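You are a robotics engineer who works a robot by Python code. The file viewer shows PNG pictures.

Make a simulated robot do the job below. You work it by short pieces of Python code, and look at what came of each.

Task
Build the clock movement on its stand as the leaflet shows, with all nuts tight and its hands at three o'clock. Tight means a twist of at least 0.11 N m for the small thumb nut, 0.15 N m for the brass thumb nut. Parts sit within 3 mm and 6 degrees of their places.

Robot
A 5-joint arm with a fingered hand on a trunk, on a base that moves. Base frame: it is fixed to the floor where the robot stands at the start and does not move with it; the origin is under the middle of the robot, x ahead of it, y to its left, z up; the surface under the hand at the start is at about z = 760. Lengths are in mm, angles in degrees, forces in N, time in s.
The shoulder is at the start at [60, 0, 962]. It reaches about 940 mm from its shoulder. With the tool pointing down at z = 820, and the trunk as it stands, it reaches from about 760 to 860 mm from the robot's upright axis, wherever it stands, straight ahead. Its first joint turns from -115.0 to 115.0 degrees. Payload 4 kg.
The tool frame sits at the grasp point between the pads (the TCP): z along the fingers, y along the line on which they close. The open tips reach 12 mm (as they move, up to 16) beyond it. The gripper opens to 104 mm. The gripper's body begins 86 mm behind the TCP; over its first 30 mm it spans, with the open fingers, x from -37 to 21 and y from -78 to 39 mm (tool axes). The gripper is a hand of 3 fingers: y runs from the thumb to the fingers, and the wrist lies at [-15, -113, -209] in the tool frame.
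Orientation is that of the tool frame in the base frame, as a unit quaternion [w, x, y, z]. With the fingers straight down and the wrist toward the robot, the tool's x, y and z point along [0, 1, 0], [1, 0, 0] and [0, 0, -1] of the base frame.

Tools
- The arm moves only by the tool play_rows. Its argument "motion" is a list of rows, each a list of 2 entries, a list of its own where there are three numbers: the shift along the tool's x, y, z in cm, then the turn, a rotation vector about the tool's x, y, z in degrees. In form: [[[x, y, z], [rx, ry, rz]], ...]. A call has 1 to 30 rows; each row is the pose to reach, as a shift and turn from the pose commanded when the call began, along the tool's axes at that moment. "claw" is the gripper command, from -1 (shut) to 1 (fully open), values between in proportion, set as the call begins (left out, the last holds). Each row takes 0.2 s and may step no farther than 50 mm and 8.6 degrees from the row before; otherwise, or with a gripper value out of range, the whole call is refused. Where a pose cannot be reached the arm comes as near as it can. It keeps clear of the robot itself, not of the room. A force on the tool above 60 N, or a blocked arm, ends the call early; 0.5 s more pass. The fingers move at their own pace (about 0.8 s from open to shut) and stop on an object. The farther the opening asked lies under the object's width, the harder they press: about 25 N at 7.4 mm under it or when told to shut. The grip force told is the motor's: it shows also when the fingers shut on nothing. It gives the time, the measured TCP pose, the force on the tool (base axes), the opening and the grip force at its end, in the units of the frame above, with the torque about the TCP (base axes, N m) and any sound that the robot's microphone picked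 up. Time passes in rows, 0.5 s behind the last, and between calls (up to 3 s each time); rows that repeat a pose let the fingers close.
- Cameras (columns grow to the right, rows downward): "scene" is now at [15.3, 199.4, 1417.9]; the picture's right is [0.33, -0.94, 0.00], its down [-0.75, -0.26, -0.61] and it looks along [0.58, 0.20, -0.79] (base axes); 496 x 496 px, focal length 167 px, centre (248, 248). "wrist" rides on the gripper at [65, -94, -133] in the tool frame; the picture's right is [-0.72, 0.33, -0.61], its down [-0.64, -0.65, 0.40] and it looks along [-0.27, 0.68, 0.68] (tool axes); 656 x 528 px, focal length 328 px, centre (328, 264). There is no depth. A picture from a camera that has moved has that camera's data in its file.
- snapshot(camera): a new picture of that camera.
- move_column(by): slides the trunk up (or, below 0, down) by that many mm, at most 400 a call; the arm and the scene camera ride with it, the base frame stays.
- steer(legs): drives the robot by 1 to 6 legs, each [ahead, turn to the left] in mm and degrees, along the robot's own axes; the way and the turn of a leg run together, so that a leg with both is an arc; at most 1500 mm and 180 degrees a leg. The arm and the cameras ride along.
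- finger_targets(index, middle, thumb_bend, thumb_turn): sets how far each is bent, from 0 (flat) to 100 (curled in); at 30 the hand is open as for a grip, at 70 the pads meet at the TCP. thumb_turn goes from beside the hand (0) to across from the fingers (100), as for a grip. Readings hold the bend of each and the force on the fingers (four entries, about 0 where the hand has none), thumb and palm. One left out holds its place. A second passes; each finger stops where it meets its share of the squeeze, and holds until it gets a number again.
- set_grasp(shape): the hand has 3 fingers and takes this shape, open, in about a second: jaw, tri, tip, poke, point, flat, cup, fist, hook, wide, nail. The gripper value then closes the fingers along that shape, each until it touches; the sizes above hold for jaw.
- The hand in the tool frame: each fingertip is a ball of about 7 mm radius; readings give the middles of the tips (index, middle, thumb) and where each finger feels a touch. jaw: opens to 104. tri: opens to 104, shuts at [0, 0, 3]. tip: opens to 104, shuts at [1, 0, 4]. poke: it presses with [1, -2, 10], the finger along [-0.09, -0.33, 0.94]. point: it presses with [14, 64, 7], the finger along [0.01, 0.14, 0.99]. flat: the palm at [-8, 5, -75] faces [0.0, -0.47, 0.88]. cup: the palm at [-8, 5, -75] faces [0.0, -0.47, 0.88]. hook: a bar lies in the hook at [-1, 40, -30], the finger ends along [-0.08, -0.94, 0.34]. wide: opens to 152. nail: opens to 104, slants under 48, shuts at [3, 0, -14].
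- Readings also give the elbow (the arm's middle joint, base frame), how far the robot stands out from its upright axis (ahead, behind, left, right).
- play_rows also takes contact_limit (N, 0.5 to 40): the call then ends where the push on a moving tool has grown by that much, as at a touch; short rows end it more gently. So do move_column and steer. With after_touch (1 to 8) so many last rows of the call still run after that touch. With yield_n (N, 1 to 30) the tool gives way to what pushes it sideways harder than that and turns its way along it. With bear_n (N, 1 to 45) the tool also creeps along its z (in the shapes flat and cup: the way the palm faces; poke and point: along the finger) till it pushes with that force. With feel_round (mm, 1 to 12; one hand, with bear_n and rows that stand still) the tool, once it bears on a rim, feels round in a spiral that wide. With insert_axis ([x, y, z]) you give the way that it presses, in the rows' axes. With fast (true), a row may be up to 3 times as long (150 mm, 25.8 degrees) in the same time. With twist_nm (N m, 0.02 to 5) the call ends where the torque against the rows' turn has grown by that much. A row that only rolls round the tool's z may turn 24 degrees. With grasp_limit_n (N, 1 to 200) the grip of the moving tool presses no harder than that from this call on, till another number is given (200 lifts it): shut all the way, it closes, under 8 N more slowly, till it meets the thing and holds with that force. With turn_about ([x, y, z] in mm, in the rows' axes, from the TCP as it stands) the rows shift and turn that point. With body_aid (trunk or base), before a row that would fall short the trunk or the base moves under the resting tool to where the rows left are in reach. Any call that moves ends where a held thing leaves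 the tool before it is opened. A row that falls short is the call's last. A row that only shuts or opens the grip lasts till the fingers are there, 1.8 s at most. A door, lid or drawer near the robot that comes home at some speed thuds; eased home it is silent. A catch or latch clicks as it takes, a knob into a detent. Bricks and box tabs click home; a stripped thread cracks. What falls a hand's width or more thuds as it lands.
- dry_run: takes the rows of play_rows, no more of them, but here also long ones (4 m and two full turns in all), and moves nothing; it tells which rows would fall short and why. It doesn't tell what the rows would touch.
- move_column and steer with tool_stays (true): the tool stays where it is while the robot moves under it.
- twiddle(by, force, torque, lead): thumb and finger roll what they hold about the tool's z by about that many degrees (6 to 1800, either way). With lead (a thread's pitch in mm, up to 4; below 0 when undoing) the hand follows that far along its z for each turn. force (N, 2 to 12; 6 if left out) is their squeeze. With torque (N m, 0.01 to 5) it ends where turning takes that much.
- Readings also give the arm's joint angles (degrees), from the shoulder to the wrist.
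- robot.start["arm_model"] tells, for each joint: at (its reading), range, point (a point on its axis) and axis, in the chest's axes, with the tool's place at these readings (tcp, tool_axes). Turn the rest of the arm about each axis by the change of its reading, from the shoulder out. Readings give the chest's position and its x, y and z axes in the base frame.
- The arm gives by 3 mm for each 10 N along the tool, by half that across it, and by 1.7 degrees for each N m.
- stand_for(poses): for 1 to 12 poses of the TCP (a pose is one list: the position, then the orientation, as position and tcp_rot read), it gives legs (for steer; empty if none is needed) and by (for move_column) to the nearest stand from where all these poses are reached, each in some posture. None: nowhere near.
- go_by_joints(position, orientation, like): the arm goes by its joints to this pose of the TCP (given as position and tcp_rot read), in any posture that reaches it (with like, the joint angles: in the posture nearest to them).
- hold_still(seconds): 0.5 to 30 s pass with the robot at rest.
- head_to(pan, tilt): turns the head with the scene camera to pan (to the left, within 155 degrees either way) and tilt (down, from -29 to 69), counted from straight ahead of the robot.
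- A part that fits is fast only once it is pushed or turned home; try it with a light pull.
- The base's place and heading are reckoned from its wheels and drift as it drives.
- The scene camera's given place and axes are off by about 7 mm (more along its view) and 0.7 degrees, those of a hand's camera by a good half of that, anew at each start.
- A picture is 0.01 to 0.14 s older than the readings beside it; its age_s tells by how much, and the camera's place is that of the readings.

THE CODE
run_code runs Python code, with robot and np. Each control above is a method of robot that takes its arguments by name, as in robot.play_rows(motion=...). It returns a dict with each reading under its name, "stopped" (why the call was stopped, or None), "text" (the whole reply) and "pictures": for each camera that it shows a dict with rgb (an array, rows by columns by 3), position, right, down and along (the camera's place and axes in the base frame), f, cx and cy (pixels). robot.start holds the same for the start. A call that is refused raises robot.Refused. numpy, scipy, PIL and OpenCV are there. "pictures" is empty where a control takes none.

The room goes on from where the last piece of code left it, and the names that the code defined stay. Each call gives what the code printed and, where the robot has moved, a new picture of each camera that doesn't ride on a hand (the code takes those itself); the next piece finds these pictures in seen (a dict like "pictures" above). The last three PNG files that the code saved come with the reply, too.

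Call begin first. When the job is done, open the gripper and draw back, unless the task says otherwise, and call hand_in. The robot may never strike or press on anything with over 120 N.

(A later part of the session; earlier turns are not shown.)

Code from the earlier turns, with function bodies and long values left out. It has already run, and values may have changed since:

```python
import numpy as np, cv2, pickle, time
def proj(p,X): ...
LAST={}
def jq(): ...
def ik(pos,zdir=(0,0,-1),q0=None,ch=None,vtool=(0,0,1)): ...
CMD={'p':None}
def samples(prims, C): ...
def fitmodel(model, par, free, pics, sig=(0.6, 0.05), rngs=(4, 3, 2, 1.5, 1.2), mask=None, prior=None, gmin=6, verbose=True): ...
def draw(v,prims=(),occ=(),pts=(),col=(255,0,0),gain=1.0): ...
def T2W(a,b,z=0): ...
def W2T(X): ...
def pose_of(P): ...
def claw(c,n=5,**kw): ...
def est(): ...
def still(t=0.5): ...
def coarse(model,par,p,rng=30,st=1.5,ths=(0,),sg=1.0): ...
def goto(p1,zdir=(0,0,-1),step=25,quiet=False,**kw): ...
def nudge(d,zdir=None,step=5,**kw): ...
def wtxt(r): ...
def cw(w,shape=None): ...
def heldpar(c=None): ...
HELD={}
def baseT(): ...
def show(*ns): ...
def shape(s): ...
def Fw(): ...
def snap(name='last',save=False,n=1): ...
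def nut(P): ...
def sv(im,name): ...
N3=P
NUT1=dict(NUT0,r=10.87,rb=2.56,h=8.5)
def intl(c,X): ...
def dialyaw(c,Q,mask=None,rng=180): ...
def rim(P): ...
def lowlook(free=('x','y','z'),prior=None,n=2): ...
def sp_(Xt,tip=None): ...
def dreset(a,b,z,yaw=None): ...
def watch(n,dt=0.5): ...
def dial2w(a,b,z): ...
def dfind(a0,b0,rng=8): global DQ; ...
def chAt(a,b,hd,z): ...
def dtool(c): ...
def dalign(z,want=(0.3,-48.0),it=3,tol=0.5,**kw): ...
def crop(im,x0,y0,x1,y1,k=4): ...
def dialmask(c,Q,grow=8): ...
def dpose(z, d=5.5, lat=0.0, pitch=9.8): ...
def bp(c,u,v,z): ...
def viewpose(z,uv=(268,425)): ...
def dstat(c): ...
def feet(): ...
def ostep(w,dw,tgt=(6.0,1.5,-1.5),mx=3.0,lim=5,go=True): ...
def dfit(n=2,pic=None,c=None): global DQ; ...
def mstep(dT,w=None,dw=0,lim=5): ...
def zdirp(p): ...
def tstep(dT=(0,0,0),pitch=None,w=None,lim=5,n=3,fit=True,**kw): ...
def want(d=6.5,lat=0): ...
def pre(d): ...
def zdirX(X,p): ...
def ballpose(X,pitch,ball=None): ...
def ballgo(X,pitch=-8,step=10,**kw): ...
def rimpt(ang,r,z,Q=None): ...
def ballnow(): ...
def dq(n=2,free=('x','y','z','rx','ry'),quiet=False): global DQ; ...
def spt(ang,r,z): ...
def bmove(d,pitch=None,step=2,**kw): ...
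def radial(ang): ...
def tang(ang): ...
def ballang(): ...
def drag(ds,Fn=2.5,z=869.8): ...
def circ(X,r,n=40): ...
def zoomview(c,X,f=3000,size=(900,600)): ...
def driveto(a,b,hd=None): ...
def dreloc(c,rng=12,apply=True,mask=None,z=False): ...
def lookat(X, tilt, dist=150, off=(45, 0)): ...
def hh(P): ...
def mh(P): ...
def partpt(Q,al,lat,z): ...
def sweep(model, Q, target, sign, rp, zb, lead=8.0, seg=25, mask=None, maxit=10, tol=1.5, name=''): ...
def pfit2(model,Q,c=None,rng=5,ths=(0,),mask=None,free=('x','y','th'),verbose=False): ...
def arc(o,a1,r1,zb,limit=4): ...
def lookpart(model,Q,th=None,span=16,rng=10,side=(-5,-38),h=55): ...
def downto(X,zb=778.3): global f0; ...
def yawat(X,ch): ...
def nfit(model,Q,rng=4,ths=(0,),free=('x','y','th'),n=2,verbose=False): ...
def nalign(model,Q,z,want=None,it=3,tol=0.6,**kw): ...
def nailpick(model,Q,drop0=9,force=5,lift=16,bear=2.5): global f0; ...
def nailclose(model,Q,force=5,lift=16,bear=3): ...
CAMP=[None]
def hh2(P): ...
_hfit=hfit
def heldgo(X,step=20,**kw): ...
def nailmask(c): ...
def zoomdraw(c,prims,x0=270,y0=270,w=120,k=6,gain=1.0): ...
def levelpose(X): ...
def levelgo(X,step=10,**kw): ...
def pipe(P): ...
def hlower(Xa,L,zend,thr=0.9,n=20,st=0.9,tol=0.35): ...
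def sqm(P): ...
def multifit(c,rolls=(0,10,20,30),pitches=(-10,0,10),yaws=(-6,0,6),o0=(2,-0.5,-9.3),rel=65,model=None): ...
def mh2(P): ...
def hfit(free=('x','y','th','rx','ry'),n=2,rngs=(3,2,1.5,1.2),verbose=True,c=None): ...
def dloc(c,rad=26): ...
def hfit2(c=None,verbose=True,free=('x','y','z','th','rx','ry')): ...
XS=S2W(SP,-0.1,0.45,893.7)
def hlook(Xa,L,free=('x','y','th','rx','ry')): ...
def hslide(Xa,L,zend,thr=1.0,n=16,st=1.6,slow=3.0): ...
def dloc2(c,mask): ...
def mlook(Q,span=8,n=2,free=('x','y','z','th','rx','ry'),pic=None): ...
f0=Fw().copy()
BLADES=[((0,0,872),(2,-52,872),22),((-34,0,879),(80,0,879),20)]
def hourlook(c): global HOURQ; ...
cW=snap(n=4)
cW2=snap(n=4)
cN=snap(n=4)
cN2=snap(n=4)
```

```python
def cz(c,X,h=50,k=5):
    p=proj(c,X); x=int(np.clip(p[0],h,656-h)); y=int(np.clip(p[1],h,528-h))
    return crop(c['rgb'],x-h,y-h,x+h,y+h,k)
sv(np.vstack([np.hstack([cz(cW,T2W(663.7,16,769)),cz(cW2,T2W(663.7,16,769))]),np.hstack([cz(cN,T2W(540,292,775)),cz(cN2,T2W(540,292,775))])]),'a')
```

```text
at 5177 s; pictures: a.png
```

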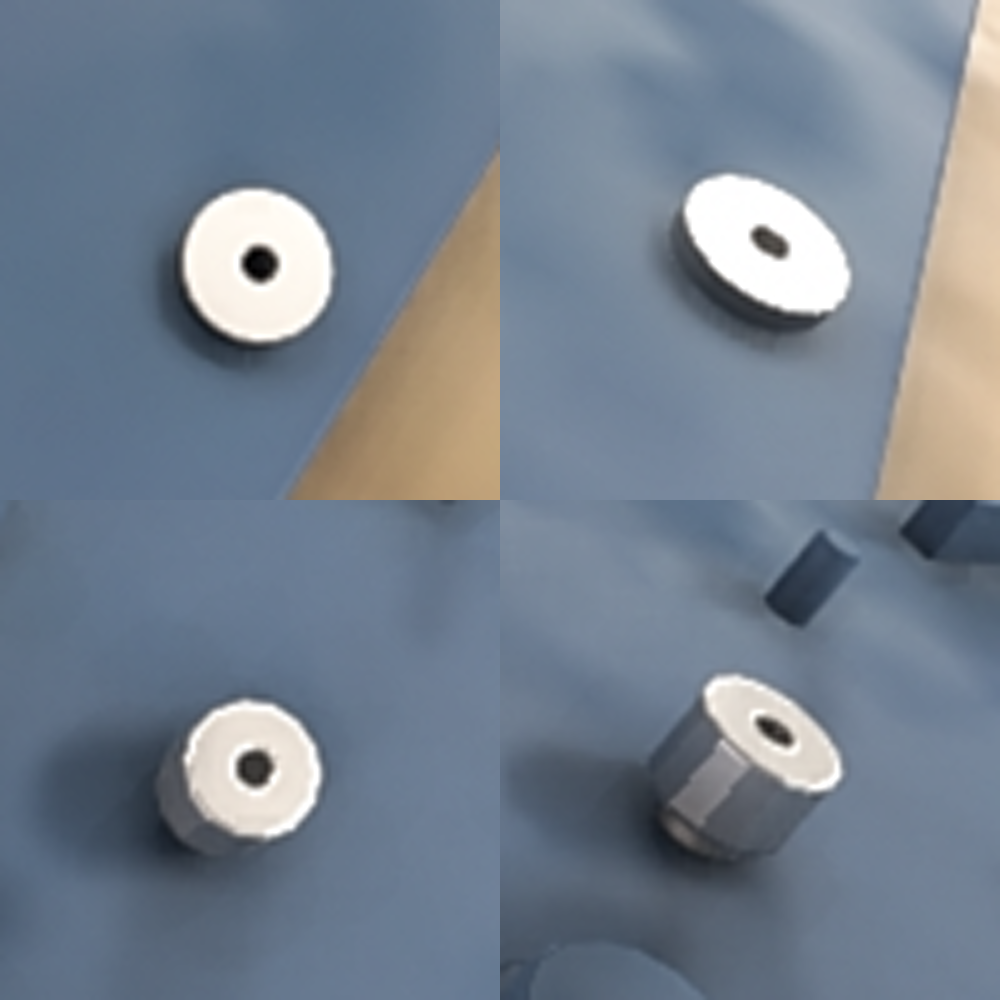

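```python
def strip(c): 
    c=dict(c); c.pop('mask',None); return c
X=T2W(663.7,16,769.5)
WQ=dict(x=X[0],y=X[1],z=770.0,r=8.7,rb=2.3,h=2.4,rx=0,ry=0,th=0)
Q1=coarse(nut,WQ,strip(cW),8,st=1.0,ths=(0,)); Q2=coarse(nut,WQ,strip(cW2),8,st=1.0,ths=(0,))
print(W2T(pose_of(Q1)[0]),W2T(pose_of(Q2)[0]))
for cc,Q in ((cW,Q1),(cW2,Q2)):
    Q,_=fitmodel(nut,Q,['x','y','r','rb','h'] if cc is cW2 else ['x','y','r','rb'],[strip(cc)],sig=None,rngs=(3,2,1.5,1.2),gmin=3,verbose=False)
    print({k:round(float(v),2) for k,v in Q.items()},W2T(pose_of(Q)[0]).round(1),fitmodel.med)
    if cc is cW: WQ1=Q
    else: WQ2=Q
X=T2W(540,292,778.5)
SN=dict(x=X[0],y=X[1],z=778.8,r=7.9,rb=2.15,h=8.5,rx=0,ry=0,th=0)
out=[]
for cc in (cN,cN2):
    Q=coarse(nut,SN,strip(cc),8,st=1.0,ths=(0,))
    Q,_=fitmodel(nut,Q,['x','y','r','rb','h'],[strip(cc)],sig=None,rngs=(3,2,1.5,1.2),gmin=3,verbose=False)
    print({k:round(float(v),2) for k,v in Q.items()},W2T(pose_of(Q)[0]).round(1),fitmodel.med)
    out.append(Q)
def czd(c,model,Q,h=50,k=5):
    pr,oc=model(Q); 
    p=proj(c,pose_of(Q)[0] if 'z' in Q else np.array([Q['x'],Q['y'],775])); x=int(np.clip(p[0],h,656-h)); y=int(np.clip(p[1],h,528-h))
    im=crop(c['rgb'],x-h,y-h,x+h,y+h,k).copy()
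    P,T_,I_=samples(pr,c['position'])
    for uu in proj(c,P):
        cv2.circle(im,(int((uu[0]-(x-h))*k),int((uu[1]-(y-h))*k)),1,(255,0,0),-1)
    return im
sv(np.vstack([np.hstack([czd(cW,nut,WQ1),czd(cW2,nut,WQ2)]),np.hstack([czd(cN,nut,out[0]),czd(cN2,nut,out[1])])]),'a')
```

```text
[663.3   15.08 770.  ] [665.53  15.2  770.  ]
{'x': 600.77, 'y': 279.48, 'z': 770.0, 'r': 9.09, 'rb': 2.12, 'h': 2.4, 'rx': 0.0, 'ry': 0.0, 'th': 0.0} [662.4  14.9 770. ] 0.10963300864947248
{'x': 602.81, 'y': 280.54, 'z': 770.0, 'r': 9.27, 'rb': 2.05, 'h': 0.04, 'rx': 0.0, 'ry': 0.0, 'th': 0.0} [664.7  15.  770. ] 0.10531767597740083
{'x': 376.06, 'y': 480.99, 'z': 778.8, 'r': 8.09, 'rb': 2.14, 'h': 8.54, 'rx': 0.0, 'ry': 0.0, 'th': 0.0} [537.5 289.6 778.8] 0.10545994939530391
{'x': 376.72, 'y': 482.66, 'z': 778.8, 'r': 8.06, 'rb': 2.09, 'h': 8.41, 'rx': 0.0, 'ry': 0.0, 'th': 0.0} [538.8 290.9 778.8] 0.10320648990667158
at 5177 s; pictures: a.png
```

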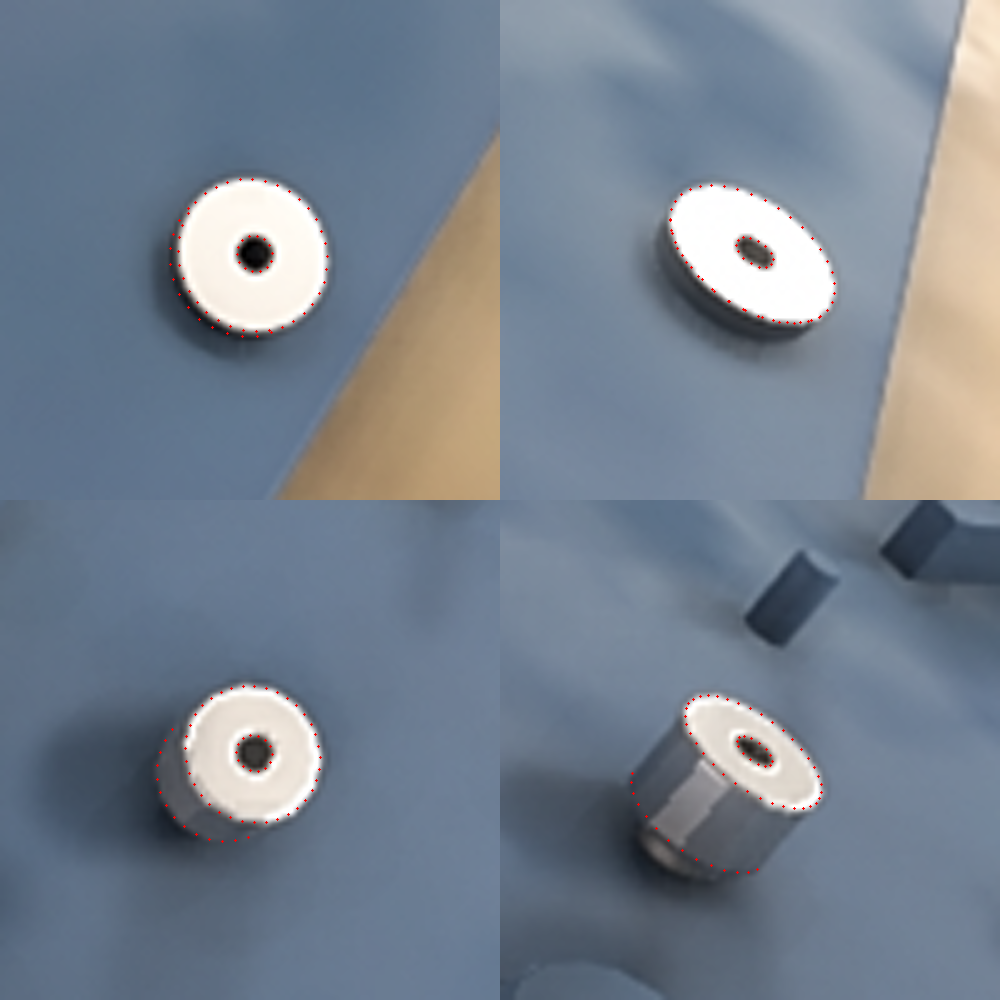

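```python
Q,_=fitmodel(nut,dict(WQ2,h=3.0),['x','y','r','rb','h'],[strip(cW2)],sig=None,rngs=(1.5,1.2),gmin=3,verbose=False); print(Q)
SN=dict(out[0],r=8.05,h=8.5,rb=2.12)
WQ=dict(WQ1,z=770.3,h=3.0,r=9.1,rb=2.15)
Xw=pose_of(WQ)[0]
for z in (763,800,860):
    q,e=ik(np.r_[Xw[:2],z]); print(z,np.round(q,1),e)
for z in (763,800,860):
    q,e=ik(np.r_[pose_of(SN)[0][:2],z]); print('nut',z,np.round(q,1),e)
print(jq(),baseT(),W2T(est()[0]))
show('goto'); show('nudge'); show('touchdown'); show('sethold'); show('heldpar'); show('pinz'); show('letgo');print(BLADES)
```

```text
{'x': np.float64(602.8128527536334), 'y': np.float64(280.5307892240519), 'z': 770.0, 'r': np.float64(9.258120659102183), 'rb': np.float64(2.0541240070452997), 'h': np.float64(2.9178668322995733), 'rx': 0, 'ry': 0, 'th': 0}
763 [ -5.6  72.7  95.6 -25.3   0. ] 0.012160735888112473
800 [ -5.6  66.8 100.1 -23.9   0. ] 0.012160735888251112
860 [ -5.6  57.4 106.  -20.3   0. ] 0.012160735888174417
nut 763 [-37.4  72.   98.4 -27.5   0. ] 0.012160735888185559
nut 800 [-37.4  66.1 102.9 -26.    0. ] 0.012160735888200944
nut 860 [-37.4  56.5 108.8 -22.3   0. ] 0.012160735888169186
[-33.5  83.5 106.3 -88.7   2.2] [ 51.78 -41.9   -0.96] [557.2  260.35 813.04]
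## goto (p1, zdir=(0, 0, -1), step=25, quiet=False, **kw) r=runposes(*(line(p1,zdir,step)),**{}+kw); if quiet ->L82; brief(r); L82:; return r 

## nudge (d, zdir=None, step=5, **kw) p=cmdpose()#0; R=#1; NOT_NONE zdir ->L116; <R[(:,2)]>->L118; L116:; L118:; return goto(*((p+np.array(d,float)),zdir),**dict(('step', 'quiet'):step,True)+kw) 

## touchdown (maxd=6, st=0.7, thr=1.0, t=0.6, verbose=True) L52:; i=each(range((int((maxd/st))+1))); nudge([0,0,-st],step=2); still(t); F=(Fw()-f0); ifnot verbose ->L282; print('  ',W2T(est()[0]).round(1),F.round(1)); L282:; if (F[2]>thr) ->L304; ->L52; L304:; ?; return True; L308:; ?; return False 

## sethold (model, Q, c) P=toolof(c)#0; R=#1; o=pose_of(Q)#0; Ro=#1; HELD.update(model=model,par=dict(Q),o=(R.T@(o-P)),R=(R.T@Ro)); return None 

## heldpar (c=None) _IF_NONE c ->L30; <toolof(c)>->L48; L30:; L48:; P=est()#0; R=#1; return setpose(HELD['par'],(P+(R@HELD['o'])),(R@HELD['R'])) 

## pinz (zt) o=HELD['o']; d=(o-CAMt2); HELD['o']=(CAMt2+((d*(zt-CAMt2[2]))/d[2])); return None 

## letgo (k, Q, Xa, op=15, up=70, model=None, free=('x', 'y', 'z', 'rx', 'ry')) if model ->L30; model; L30:; model=wheel; claw(cw(op),5); r=nudge([]+(0, 0, 16),step=4,contact_limit=3); if r['stopped'] ->L154; nudge([0,0,(up-16)],step=12,contact_limit=4); L154:; still(0.6); c=snap(n=3); ifnot ('L' in Q) ->L260; <wheelocc(Q)>->L262; L260:; L262:; locate(c,standtop,SP,extra=()); Q=fitmodel(model,dict(Q,rx=0,ry=0),list(free),[c],sig=None,rngs=(3, 2, 1.5, 1.2))#0; cs=#1; print(k,'rest',W2T((pose_of(Q)[0]-(Xa*[]+(1, 1, 0))))); DONE[k]=dict(Q); return (Q,c) 

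[((0, 0, 872), (2, -52, 872), 22), ((-34, 0, 879), (80, 0, 879), 20)]
at 5177 s; pictures: none, as the robot has not moved
```

```python
CMD['p']=None
r=nudge([0,0,60],step=15); print(r['stopped'])
r=goto(T2W(580,200,880),step=20,quiet=True); print(r['stopped'],W2T(est()[0]))
shape('nail'); claw(cw(29),4)
r=goto(np.r_[Xw[:2],860],step=30,quiet=True); print(r['stopped'])
r=goto(np.r_[Xw[:2],800],step=15,quiet=True,contact_limit=4); print(r['stopped'])
still(0.8)
print(wtxt(LAST))
Q,c=nfit(nut,WQ,rng=6,free=('x','y'))
print(intl(c,pose_of(Q)[0]),W2T(pose_of(Q)[0]),fitmodel.med)
sv(draw(c,nut(Q)[0]),'a')
```

```text
None
None [579.69 199.69 880.23]
None
None
['ft_force: [0.1, 0.0, 0.8]', 'mean force: [-0.08, -0.29, -0.18]', 'moment: [0.01, -0.02, 0.02]', 'grip_width: 29.6', 'grip_force: 0.0', 'shape: nail', 'bend: [70.0, 93.0, 50.0, 100.0]', 'finger forces: [0.0, 0.1, 0.0, 0.0, 0.1, 0.0]', 'fingertips: [[2.1, 21.9, -13.6], [-8.5, -4.7, -46.5], [1.5, -22.5, -15.4]]']
[-1.34  1.4  29.66] [662.96  14.38 770.3 ] 0.08509460345782346
at 5190 s; pictures: scene, a.png
```

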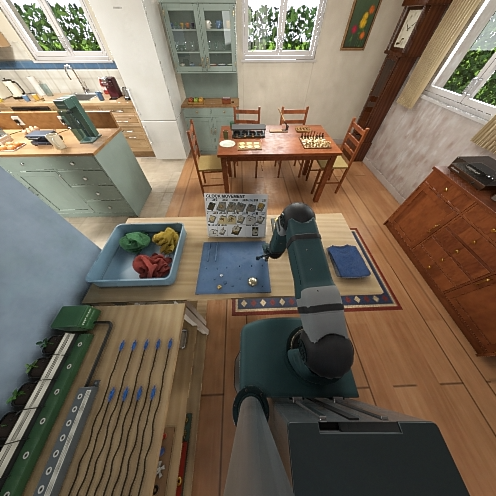

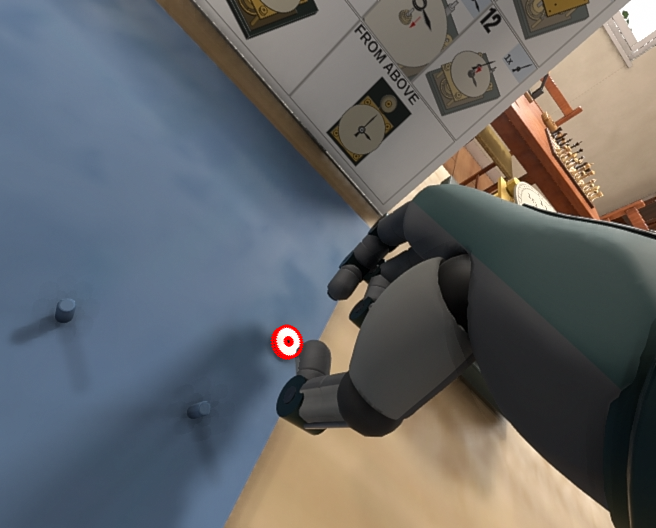

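```python
Q,c=nalign(nut,Q,4,want=(2.2,-0.5))
Q,c=nailpick(nut,Q)
sv(np.hstack([cz(c,pose_of(Q)[0],70,4),czd(c,nut,Q,70,4)]),'a')
```

```text
in tool [-1.3  1.4 29.7] th -23.7 med 0.12
  in tool [ 4.  -1.5  4.1] th -23.7 med 0.15
  in tool [ 3.1 -0.5  3.2] th -23.6 med 0.17
  in tool [ 1.8 -0.3  4.7] th -23.6 med 0.17
None
touch True TCP z 763.4 [-0.  -0.2  1.3] [[5.7, 17.0, -6.0], None, None] in tool [ 1.5  0.5 -6.9]
at 5201 s; pictures: scene, a.png
```

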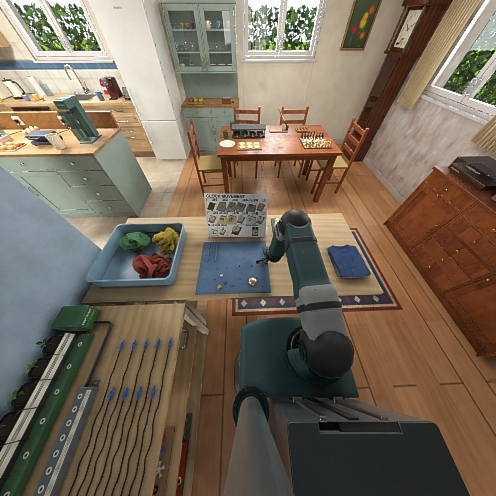

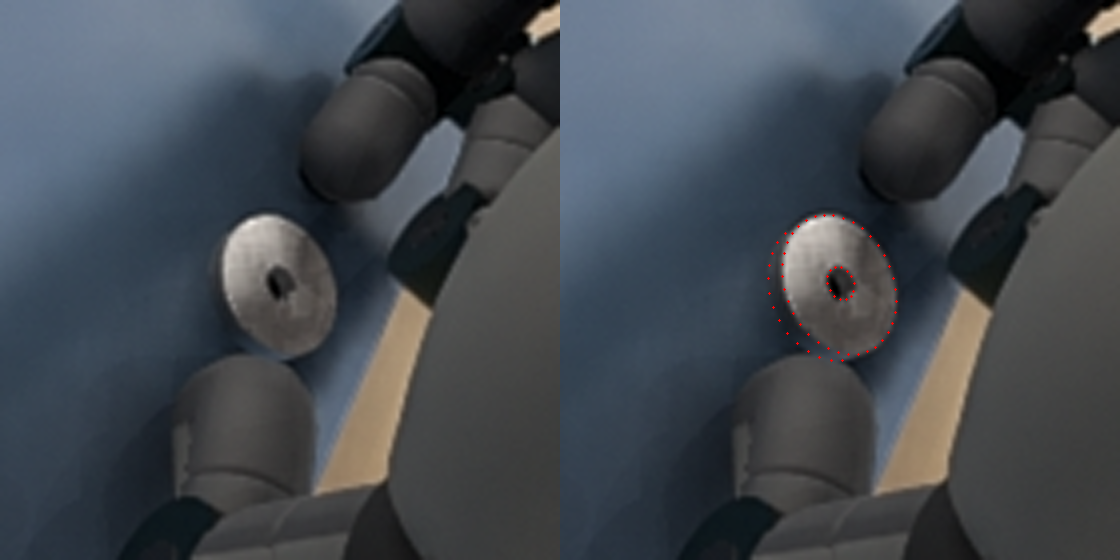

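```python
R=est()[1]
nudge(R@np.array([-0.6,0.6,-0.4]),step=2); still(0.6)
Q,c=nfit(nut,Q,rng=2,free=('x','y')); print(intl(c,pose_of(Q)[0]),Fw()-f0)
hfit_c=hfit
hfit=lambda free=('x','y','rx','ry'),**kw:_hfit(free=free,**kw)
Q,c,c0=nailclose(nut,Q)
sv(np.vstack([np.hstack([cz(c0,pose_of(heldpar(c0))[0],60,4),czd(c0,nut,heldpar(c0),60,4)]),np.hstack([cz(c,pose_of(Q)[0],60,4),czd(c,nut,Q,60,4)])]),'a')
print(LAST.get('touch'))
```

```text
[ 2.81 -0.06 -7.55] [-0.46 -0.09  0.69]
['ft_force: [-0.9, -0.9, 2.9]', 'mean force: [-0.01, -0.62, 3.04]', 'moment: [0.04, 0.03, -0.03]', 'grip_width: 11.3', 'grip_force: 5.4', 'shape: nail', 'bend: [74.0, 100.0, 50.0, 100.0]', 'finger forces: [7.4, 0.1, 0.1, 0.0, 7.6, 0.0]', 'fingertips: [[3.7, 11.9, -12.9], [-9.4, -3.7, -56.5], [2.8, -14.9, -15.1]]', 'touch: [[2.0, 7.1, -8.2], -, [4.2, -10.2, -8.6]]'] None
closed: in tool [ 3.5 -1.2 -7.3] tilt -1.2295302781762651 1.3179338105503675 [[2.3, 6.8, -8.3], None, [4.3, -10.0, -7.9]] [-0.7 -0.5  3. ]
['ft_force: [0.0, -0.5, -0.1]', 'mean force: [-0.25, -0.14, 0.07]', 'moment: [0.03, 0.04, 0.01]', 'grip_width: 11.3', 'grip_force: 4.2', 'shape: nail', 'bend: [74.0, 100.0, 50.0, 100.0]', 'finger forces: [5.9, 0.0, 0.0, 0.0, 5.6, 0.0]', 'fingertips: [[3.7, 11.9, -12.9], [-9.4, -3.7, -56.5], [2.8, -14.9, -15.1]]', 'touch: [[1.7, 7.8, -8.0], -, [5.5, -10.4, -7.8]]']
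   held [ 3.68 -1.4  -7.3 ] N [-0.02  0.05 -1.  ] th -24.3 med 0.13 n 34
[[1.7, 7.8, -8.0], None, [5.5, -10.4, -7.8]]
at 5208 s; pictures: scene, a.png
```

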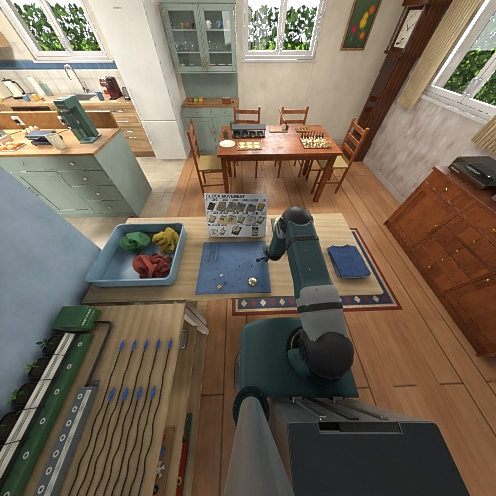

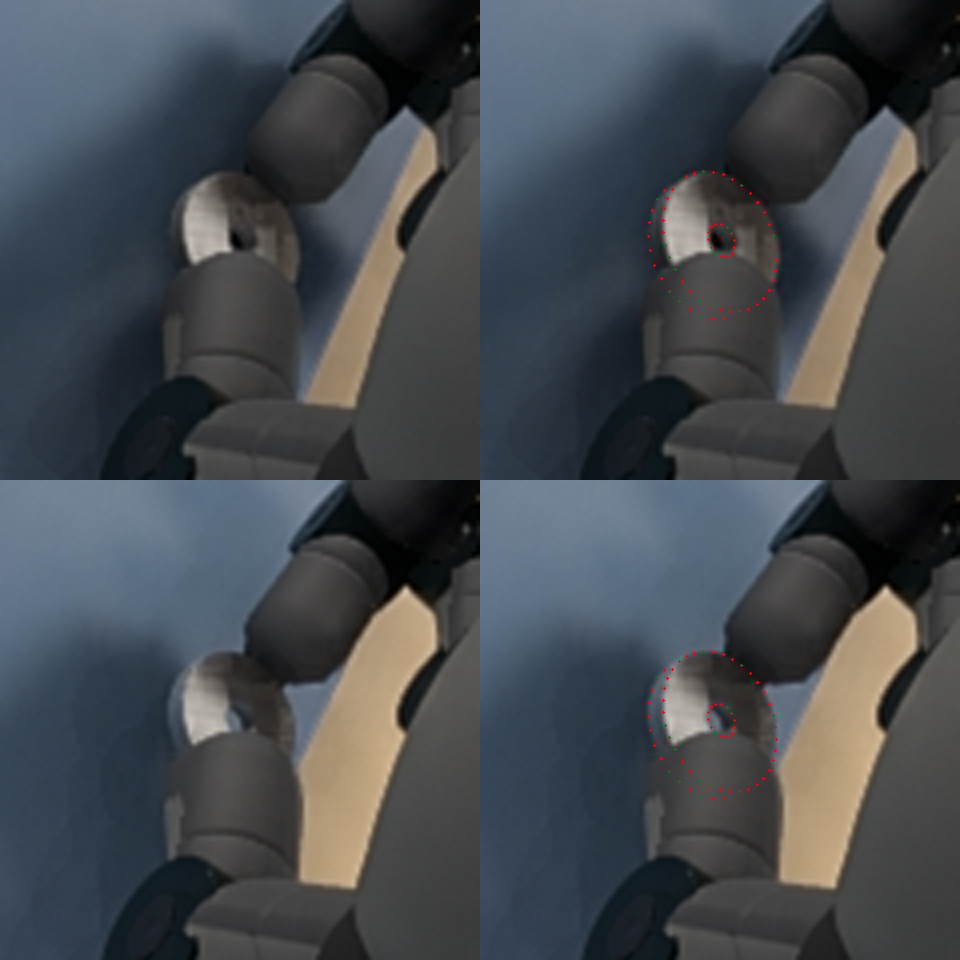

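```python
HELD['on']=True
def touchmid(n=6):
    ys=[]
    for i in range(n):
        r=still(0.5); tc=r.get('touch')
        if tc and tc[0] and tc[2]: ys.append([tc[0],tc[2]])
    ys=np.array(ys,float); 
    return ys.mean(0) if len(ys) else None
goto(np.r_[est()[0][:2],940],step=15,quiet=True)
tm=touchmid(8); print(tm.round(1),tm.mean(0).round(2))
Q,c=hfit()
r=heldgo(XS+[0,0,50],step=25); print(r['stopped'])
r=heldgo(XS+[0,0,22],step=8,contact_limit=3); print(r['stopped'])
still(0.8)
c=snap(n=2)
m=nailmask(c); p=proj(c,pose_of(heldpar(c))[0]); cv2.circle(m,(int(p[0]),int(p[1])),26,0,-1)
Qd=dreloc(c,rng=8,mask=m)
Q,c=hfit(c=c)
sv(np.hstack([draw(c,pts=[XS]),cv2.resize(czd(c,nut,Q,66,4),(528,528))]),'a')
```

```text
[[  3.2   7.   -6.9]
 [  4.9 -11.   -6.9]] [ 4.05 -2.02 -6.87]
   held [ 3.62 -2.27 -7.3 ] N [-0.04  0.01 -1.  ] th -24.2 med 0.09 n 34
None
None
dial [ 861.3 -145.6  866.3] yaw -0.06 N [0. 0.] n 155 / 188 med 0.41
shift [0.5 1.1 0. ] 0.06
   held [ 3.79 -1.67 -7.3 ] N [-0.08  0.07 -0.99] th -37.3 med 0.14 n 34
at 5220 s; pictures: scene, a.png
```

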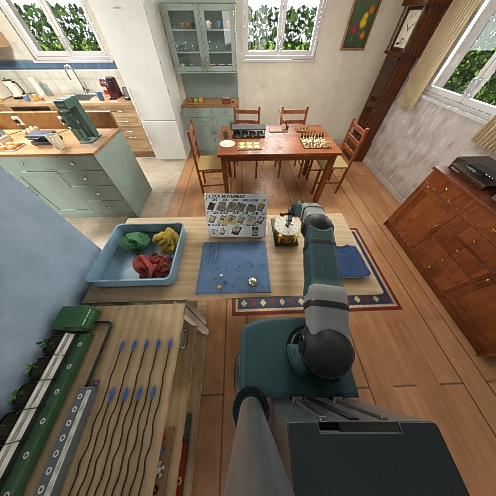

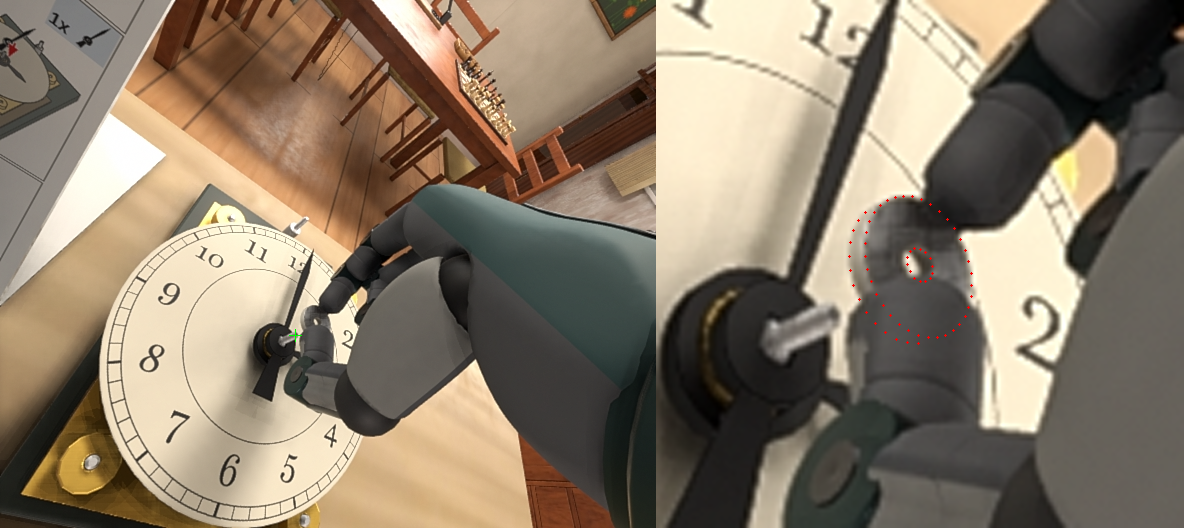

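```python
c2=dict(c,mask=nailmask(c))
Qx,_=fitmodel(nut,Q,['x','y','r','rb','h'],[c2],sig=None,rngs=(2,1.5,1.2),gmin=3,verbose=False); print({k:round(float(v),2) for k,v in Qx.items()},fitmodel.med)
Qx,_=fitmodel(nut,dict(Q,rx=0,ry=0),['x','y','r','rb','h'],[c2],sig=None,rngs=(2,1.5,1.2),gmin=3,verbose=False); print({k:round(float(v),2) for k,v in Qx.items()},fitmodel.med)
c=dloc(c); print(dloc.d,dloc.n)
def studm(P):
    o=np.array([P['x'],P['y'],P['z']]); I=np.eye(3)
    return [('circ',o,P['r'],20,I),('near',o-[0,0,13.5],P['r'],8,I)],[]
ST=dict(x=XS[0],y=XS[1],z=XS[2],r=2.1)
def both(Q):
    return nut(Q)[0]+studm(ST)[0],[]
Qh=heldpar(c)
sv(np.hstack([cz(c,pose_of(Qh)[0],40,7),czd(c,both,Qh,40,7)]),'a')
```

```text
{'x': 847.6, 'y': 214.75, 'z': 914.58, 'r': 9.07, 'rb': 2.7, 'h': 2.93, 'rx': 3.61, 'ry': 5.1, 'th': -13.04} 0.09450825221046649
{'x': 847.9, 'y': 215.41, 'z': 914.58, 'r': 8.24, 'rb': 2.14, 'h': 3.3, 'rx': 0.0, 'ry': 0.0, 'th': -13.04} 0.18454437292776688
[ 0.16 -0.08 -0.79] 130
at 5220 s; pictures: a.png
```

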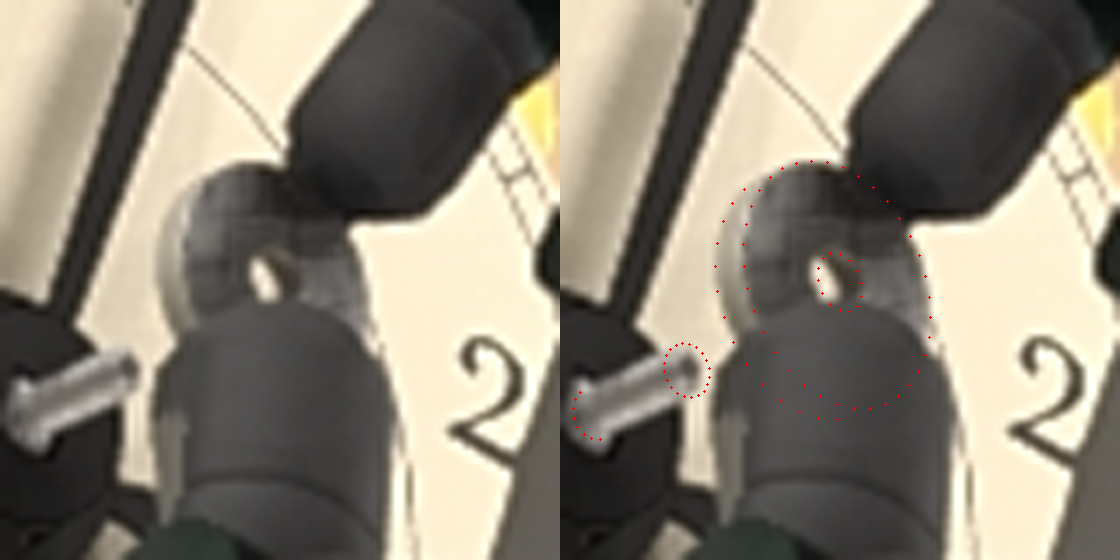

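```python
HELD['par'].update(r=9.07,rb=2.55,h=2.8)
def wlook(Xa,L,free=('x','y','rx','ry'),rad=26):
    c=dloc(snap(n=2),rad)
    CAMP[0]=c['position']
    Q,c=_hfit(free=free,c=c,verbose=False,rngs=(2.5,2,1.5,1.2))
    o,R=pose_of(Q); e=o-R[:,2]*L-Xa
    print(' off',W2T(e).round(2),'tilt',np.degrees(W2T(R[:,2])[:2]).round(1),'held',HELD['o'].round(1),'F',(Fw()-f0).round(1),'med %.2f'%fitmodel.med,dloc.n,dloc.d.round(1))
    return c,Q,e
hlook_old=hlook; hlook=wlook
f0=Fw().copy()
LW=2.8
c,Q,e=wlook(XS,LW)
nudge(np.r_[-e[:2],-(e[2]-8)],step=4,contact_limit=2.5); still(0.8)
for i in range(3):
    c,Q,e=wlook(XS,LW)
    nudge(np.r_[-0.7*e[:2],-0.7*(e[2]-3)],step=2); still(0.8)
f0=Fw().copy()
c,Q,e=wlook(XS,LW)
sv(np.hstack([cz(c,pose_of(Q)[0],40,7),czd(c,both,Q,40,7)]),'a')
```

```text
off [ 0.85  0.83 17.31] tilt [ 3.2 -5.1] held [ 3.9 -1.7 -7.3] F [0. 0. 0.] med 0.12 130 [ 0.2 -0.1 -0.8]
 off [-0.27 -1.08  7.72] tilt [-0.2 -4.3] held [ 3.6 -2.3 -7.3] F [-0.   0.2 -0. ] med 0.15 127 [-0.2 -1.2 -0.4]
 off [-0.02  0.11  4.31] tilt [-1.3 -4.4] held [ 3.6 -2.3 -7.3] F [ 0.2  0.1 -0. ] med 0.18 124 [ 0.6 -0.6 -0.5]
 off [ 0.02 -0.78  3.21] tilt [-1.1 -4.2] held [ 3.6 -2.3 -7.3] F [0.5 0.3 0.4] med 0.17 125 [ 0.5 -0.3 -0.5]
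 off [-0.84  0.3   3.06] tilt [-1.3 -4.6] held [ 3.6 -2.3 -7.3] F [0. 0. 0.] med 0.19 125 [ 0.7 -0.4  0.2]
at 5226 s; pictures: scene, a.png
```

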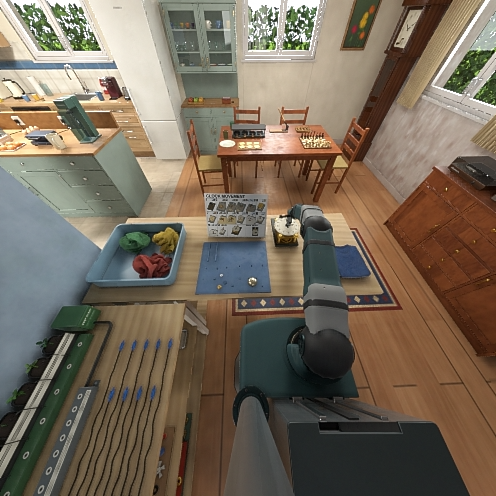

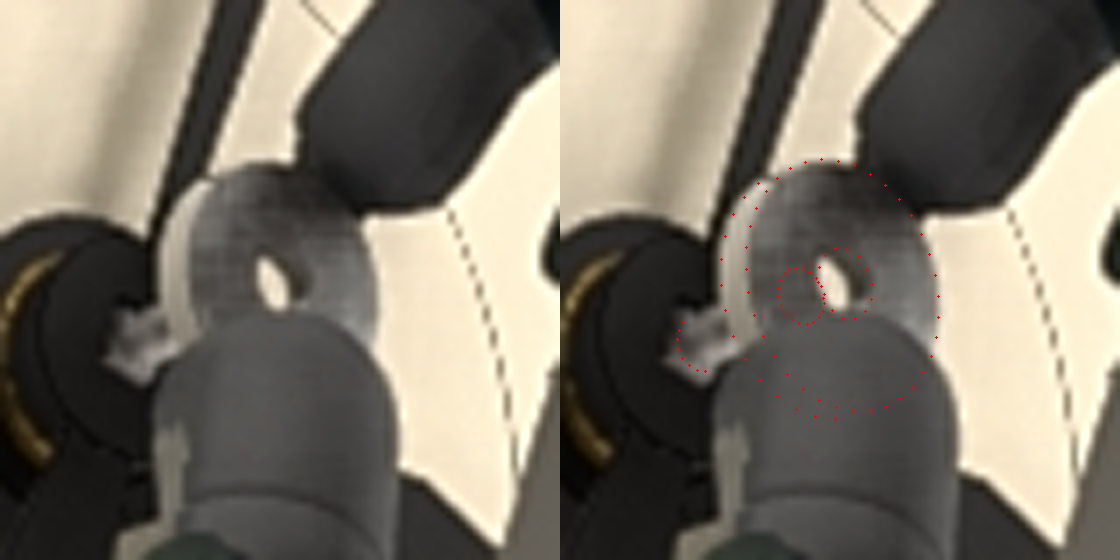

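```python
c,Q,e=hlower(XS,LW,-3.0,thr=0.7,n=16,st=0.8,tol=0.45)
sv(np.hstack([cz(c,pose_of(Q)[0],40,7),czd(c,both,Q,40,7)]),'a')
```

```text
off [-0.9   0.31  3.06] tilt [-1.3 -4.6] held [ 3.6 -2.4 -7.3] F [0. 0. 0.] med 0.20 125 [ 0.7 -0.4  0.2]
 off [0.26 0.97 2.88] tilt [-1.2 -5.7] held [ 4.2 -2.3 -7.3] F [-0.5 -0.6 -0.2] med 0.17 123 [ 0.  -0.7 -0.6]
 off [-0.08  0.73  2.59] tilt [-1.6 -5.8] held [ 4.2 -2.3 -7.3] F [ 0.  -0.6  0. ] med 0.16 124 [ 0.4 -0.6  0.2]
 off [-0.01 -0.19  2.42] tilt [-0.9 -5.7] held [ 4.2 -2.2 -7.3] F [ 0.2 -0.5  0.1] med 0.15 123 [ 0.5 -0.6 -0.2]
 off [ 0.05 -0.08  1.29] tilt [-1.3 -5.7] held [ 4.2 -2.3 -7.3] F [-0.5 -0.2  0. ] med 0.16 124 [-0.3 -0.4 -0.5]
 off [-0.32  0.05  0.52] tilt [-1.1 -5.8] held [ 4.2 -2.3 -7.3] F [-0.  -0.7 -0. ] med 0.12 124 [ 0.4 -0.7 -0.1]
 off [0.25 0.14 0.04] tilt [-1.9 -6. ] held [ 4.2 -2.3 -7.3] F [-0.2 -0.5  0.1] med 0.11 123 [ 0.1 -0.6 -0.2]
 off [ 0.37  0.2  -1.16] tilt [-1.9 -6. ] held [ 4.1 -2.4 -7.3] F [-0.5 -0.8 -0.2] med 0.13 123 [ 0.3 -0.2  0. ]
 off [ 0.43 -0.31 -1.29] tilt [-1.1 -5.7] held [ 4.3 -2.3 -7.3] F [-0.4 -0.4 -0.1] med 0.14 123 [ 0.2 -0.6 -0.7]
 off [ 0.45 -0.25 -2.48] tilt [ 0. -5.] held [ 4.4 -2.3 -7.3] F [-0.4 -0.1 -0.1] med 0.19 122 [ 0.7 -0.  -0.5]
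 off [ 0.53 -0.09 -3.61] tilt [ 1.  -4.3] held [ 4.5 -2.2 -7.3] F [-0.3 -0.7  0. ] med 0.21 123 [ 0.5 -0.3  0.3]
at 5237 s; pictures: scene, a.png
```

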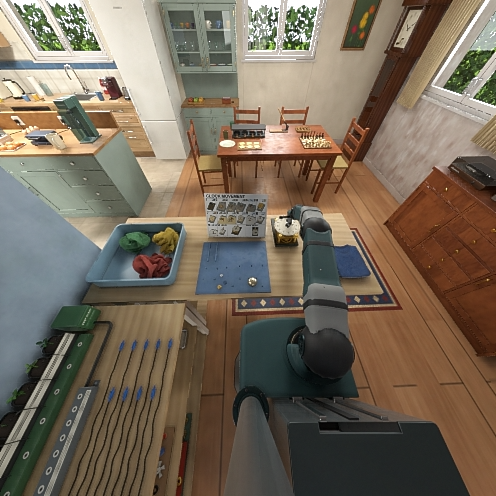

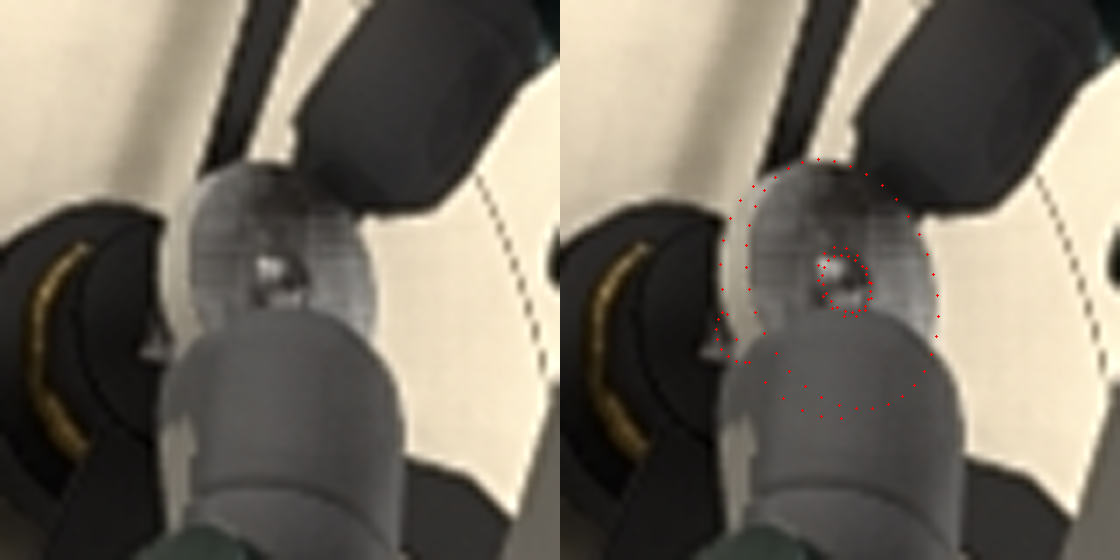

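```python
c,Q,e=hslide(XS,LW,-11.3,thr=0.8,n=12,st=1.6,slow=2.0)
sv(np.hstack([cz(c,pose_of(Q)[0],40,7),czd(c,both,Q,40,7)]),'a')
```

```text
off [ 0.55 -0.1  -3.61] tilt [ 1.6 -3.8] held [ 4.5 -2.1 -7.3] F [-0.3 -0.7  0. ] med 0.25 123 [ 0.5 -0.3  0.3]
 off [ 0.18 -0.46 -4.98] tilt [ 7.2 -7.3] held [ 4.9 -1.3 -7.3] F [-0.1 -0.7 -0.1] med 0.37 123 [ 0.2  0.2 -0.1]
 off [ 0.32  0.13 -6.41] tilt [ 9.8 -8. ] held [ 5.4 -1.3 -7.3] F [-0.3 -1.2  0.1] med 0.30 123 [ 0.1 -0.2 -0.5]
 off [-0.51 -0.16 -8.58] tilt [10.  -7.1] held [ 4.9 -1.3 -7.3] F [ 0.8 -1.  -0.1] med 0.25 122 [-0.1 -0.1  0.1]
 off [-0.35 -0.64 -9.83] tilt [10.9 -6.4] held [ 5.2 -1.4 -7.3] F [-0.  -0.7  0.1] med 0.26 121 [-0.1 -0.1 -0.1]
 off [  0.11   0.11 -11.  ] tilt [11.5 -6.3] held [ 5.  -1.2 -7.3] F [-0.3 -1.2  0.1] med 0.40 121 [ 0.3 -0.4 -0. ]
 off [  0.04   0.07 -11.01] tilt [10.9 -5.9] held [ 4.9 -1.3 -7.3] F [-0.  -1.3  0.5] med 0.34 121 [ 0.3 -0.4 -0. ]
 off [  0.13  -0.83 -12.65] tilt [11.7 -7.1] held [ 5.  -1.3 -7.3] F [-0.  -0.3  0.3] med 0.25 120 [-0.  -0.3 -0. ]
at 5245 s; pictures: scene, a.png
```

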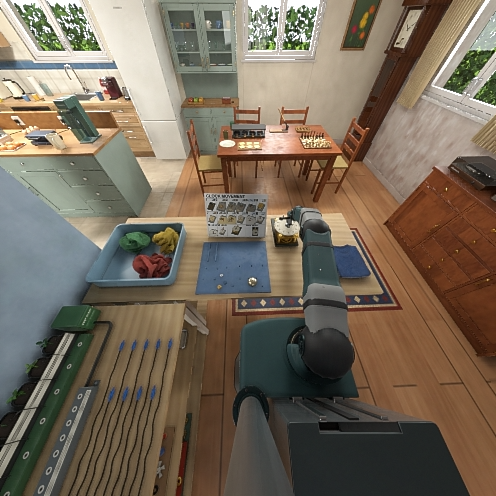

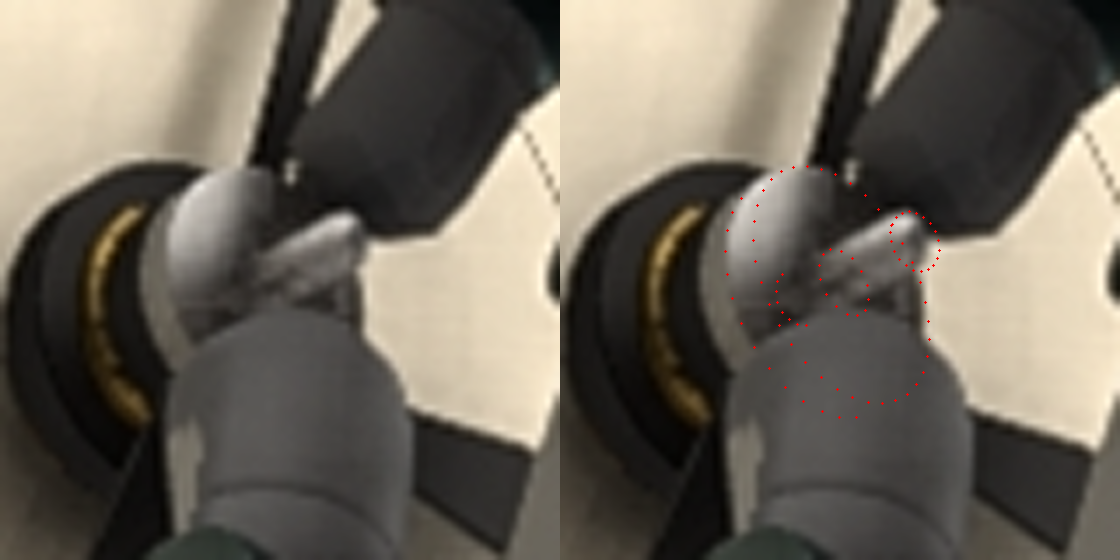

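```python
print(wtxt(LAST))
nudge([0,0,1.0],step=2)
claw(cw(28),5); print(wtxt(LAST))
HELD['on']=False
r=nudge([0,0,20],step=4,contact_limit=2.5); print(r['stopped'])
r=nudge([0,0,15],step=8,contact_limit=3); still(0.8)
c=dloc(snap(n=3))
Wf=dict(WQ,x=XS[0],y=XS[1],z=882.7,r=9.1,rb=2.5,h=2.8)
Wf,_=fitmodel(nut,Wf,['z'],[dict(c,mask=nailmask(c))],sig=None,rngs=(3,2,1.5,1.2),gmin=3,verbose=False); print(Wf['z'],fitmodel.med)
sv(np.hstack([cz(c,pose_of(Wf)[0],40,7),czd(c,both,Wf,40,7)]),'a'); sv(c['rgb'],'b')
```

```text
['ft_force: [-1.4, 0.1, 0.6]', 'mean force: [0.06, 0.26, 0.16]', 'moment: [0.02, -0.01, -0.03]', 'grip_width: 9.5', 'grip_force: 2.8', 'shape: nail', 'bend: [74.0, 97.0, 50.0, 100.0]', 'finger forces: [3.2, 0.1, 0.0, 0.0, 3.2, 0.0]', 'fingertips: [[3.5, 10.7, -13.0], [-8.2, -3.5, -53.8], [3.3, -15.3, -15.5]]', 'touch: [[3.3, 6.8, -6.5], -, [2.0, -10.3, -7.6]]']
['ft_force: [-0.1, -0.4, 0.6]', 'mean force: [0.14, 0.07, 0.02]', 'moment: [-0.01, 0.0, 0.01]', 'grip_width: 29.1', 'grip_force: 0.1', 'shape: nail', 'bend: [71.0, 93.0, 50.0, 100.0]', 'finger forces: [0.1, 0.1, 0.0, 0.0, 0.0, 0.0]', 'fingertips: [[2.0, 21.8, -13.7], [-8.7, -4.1, -47.7], [1.3, -22.1, -14.7]]']
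None
883.2271089724328 0.4829204208779454
at 5250 s; pictures: scene, a.png, b.png
```

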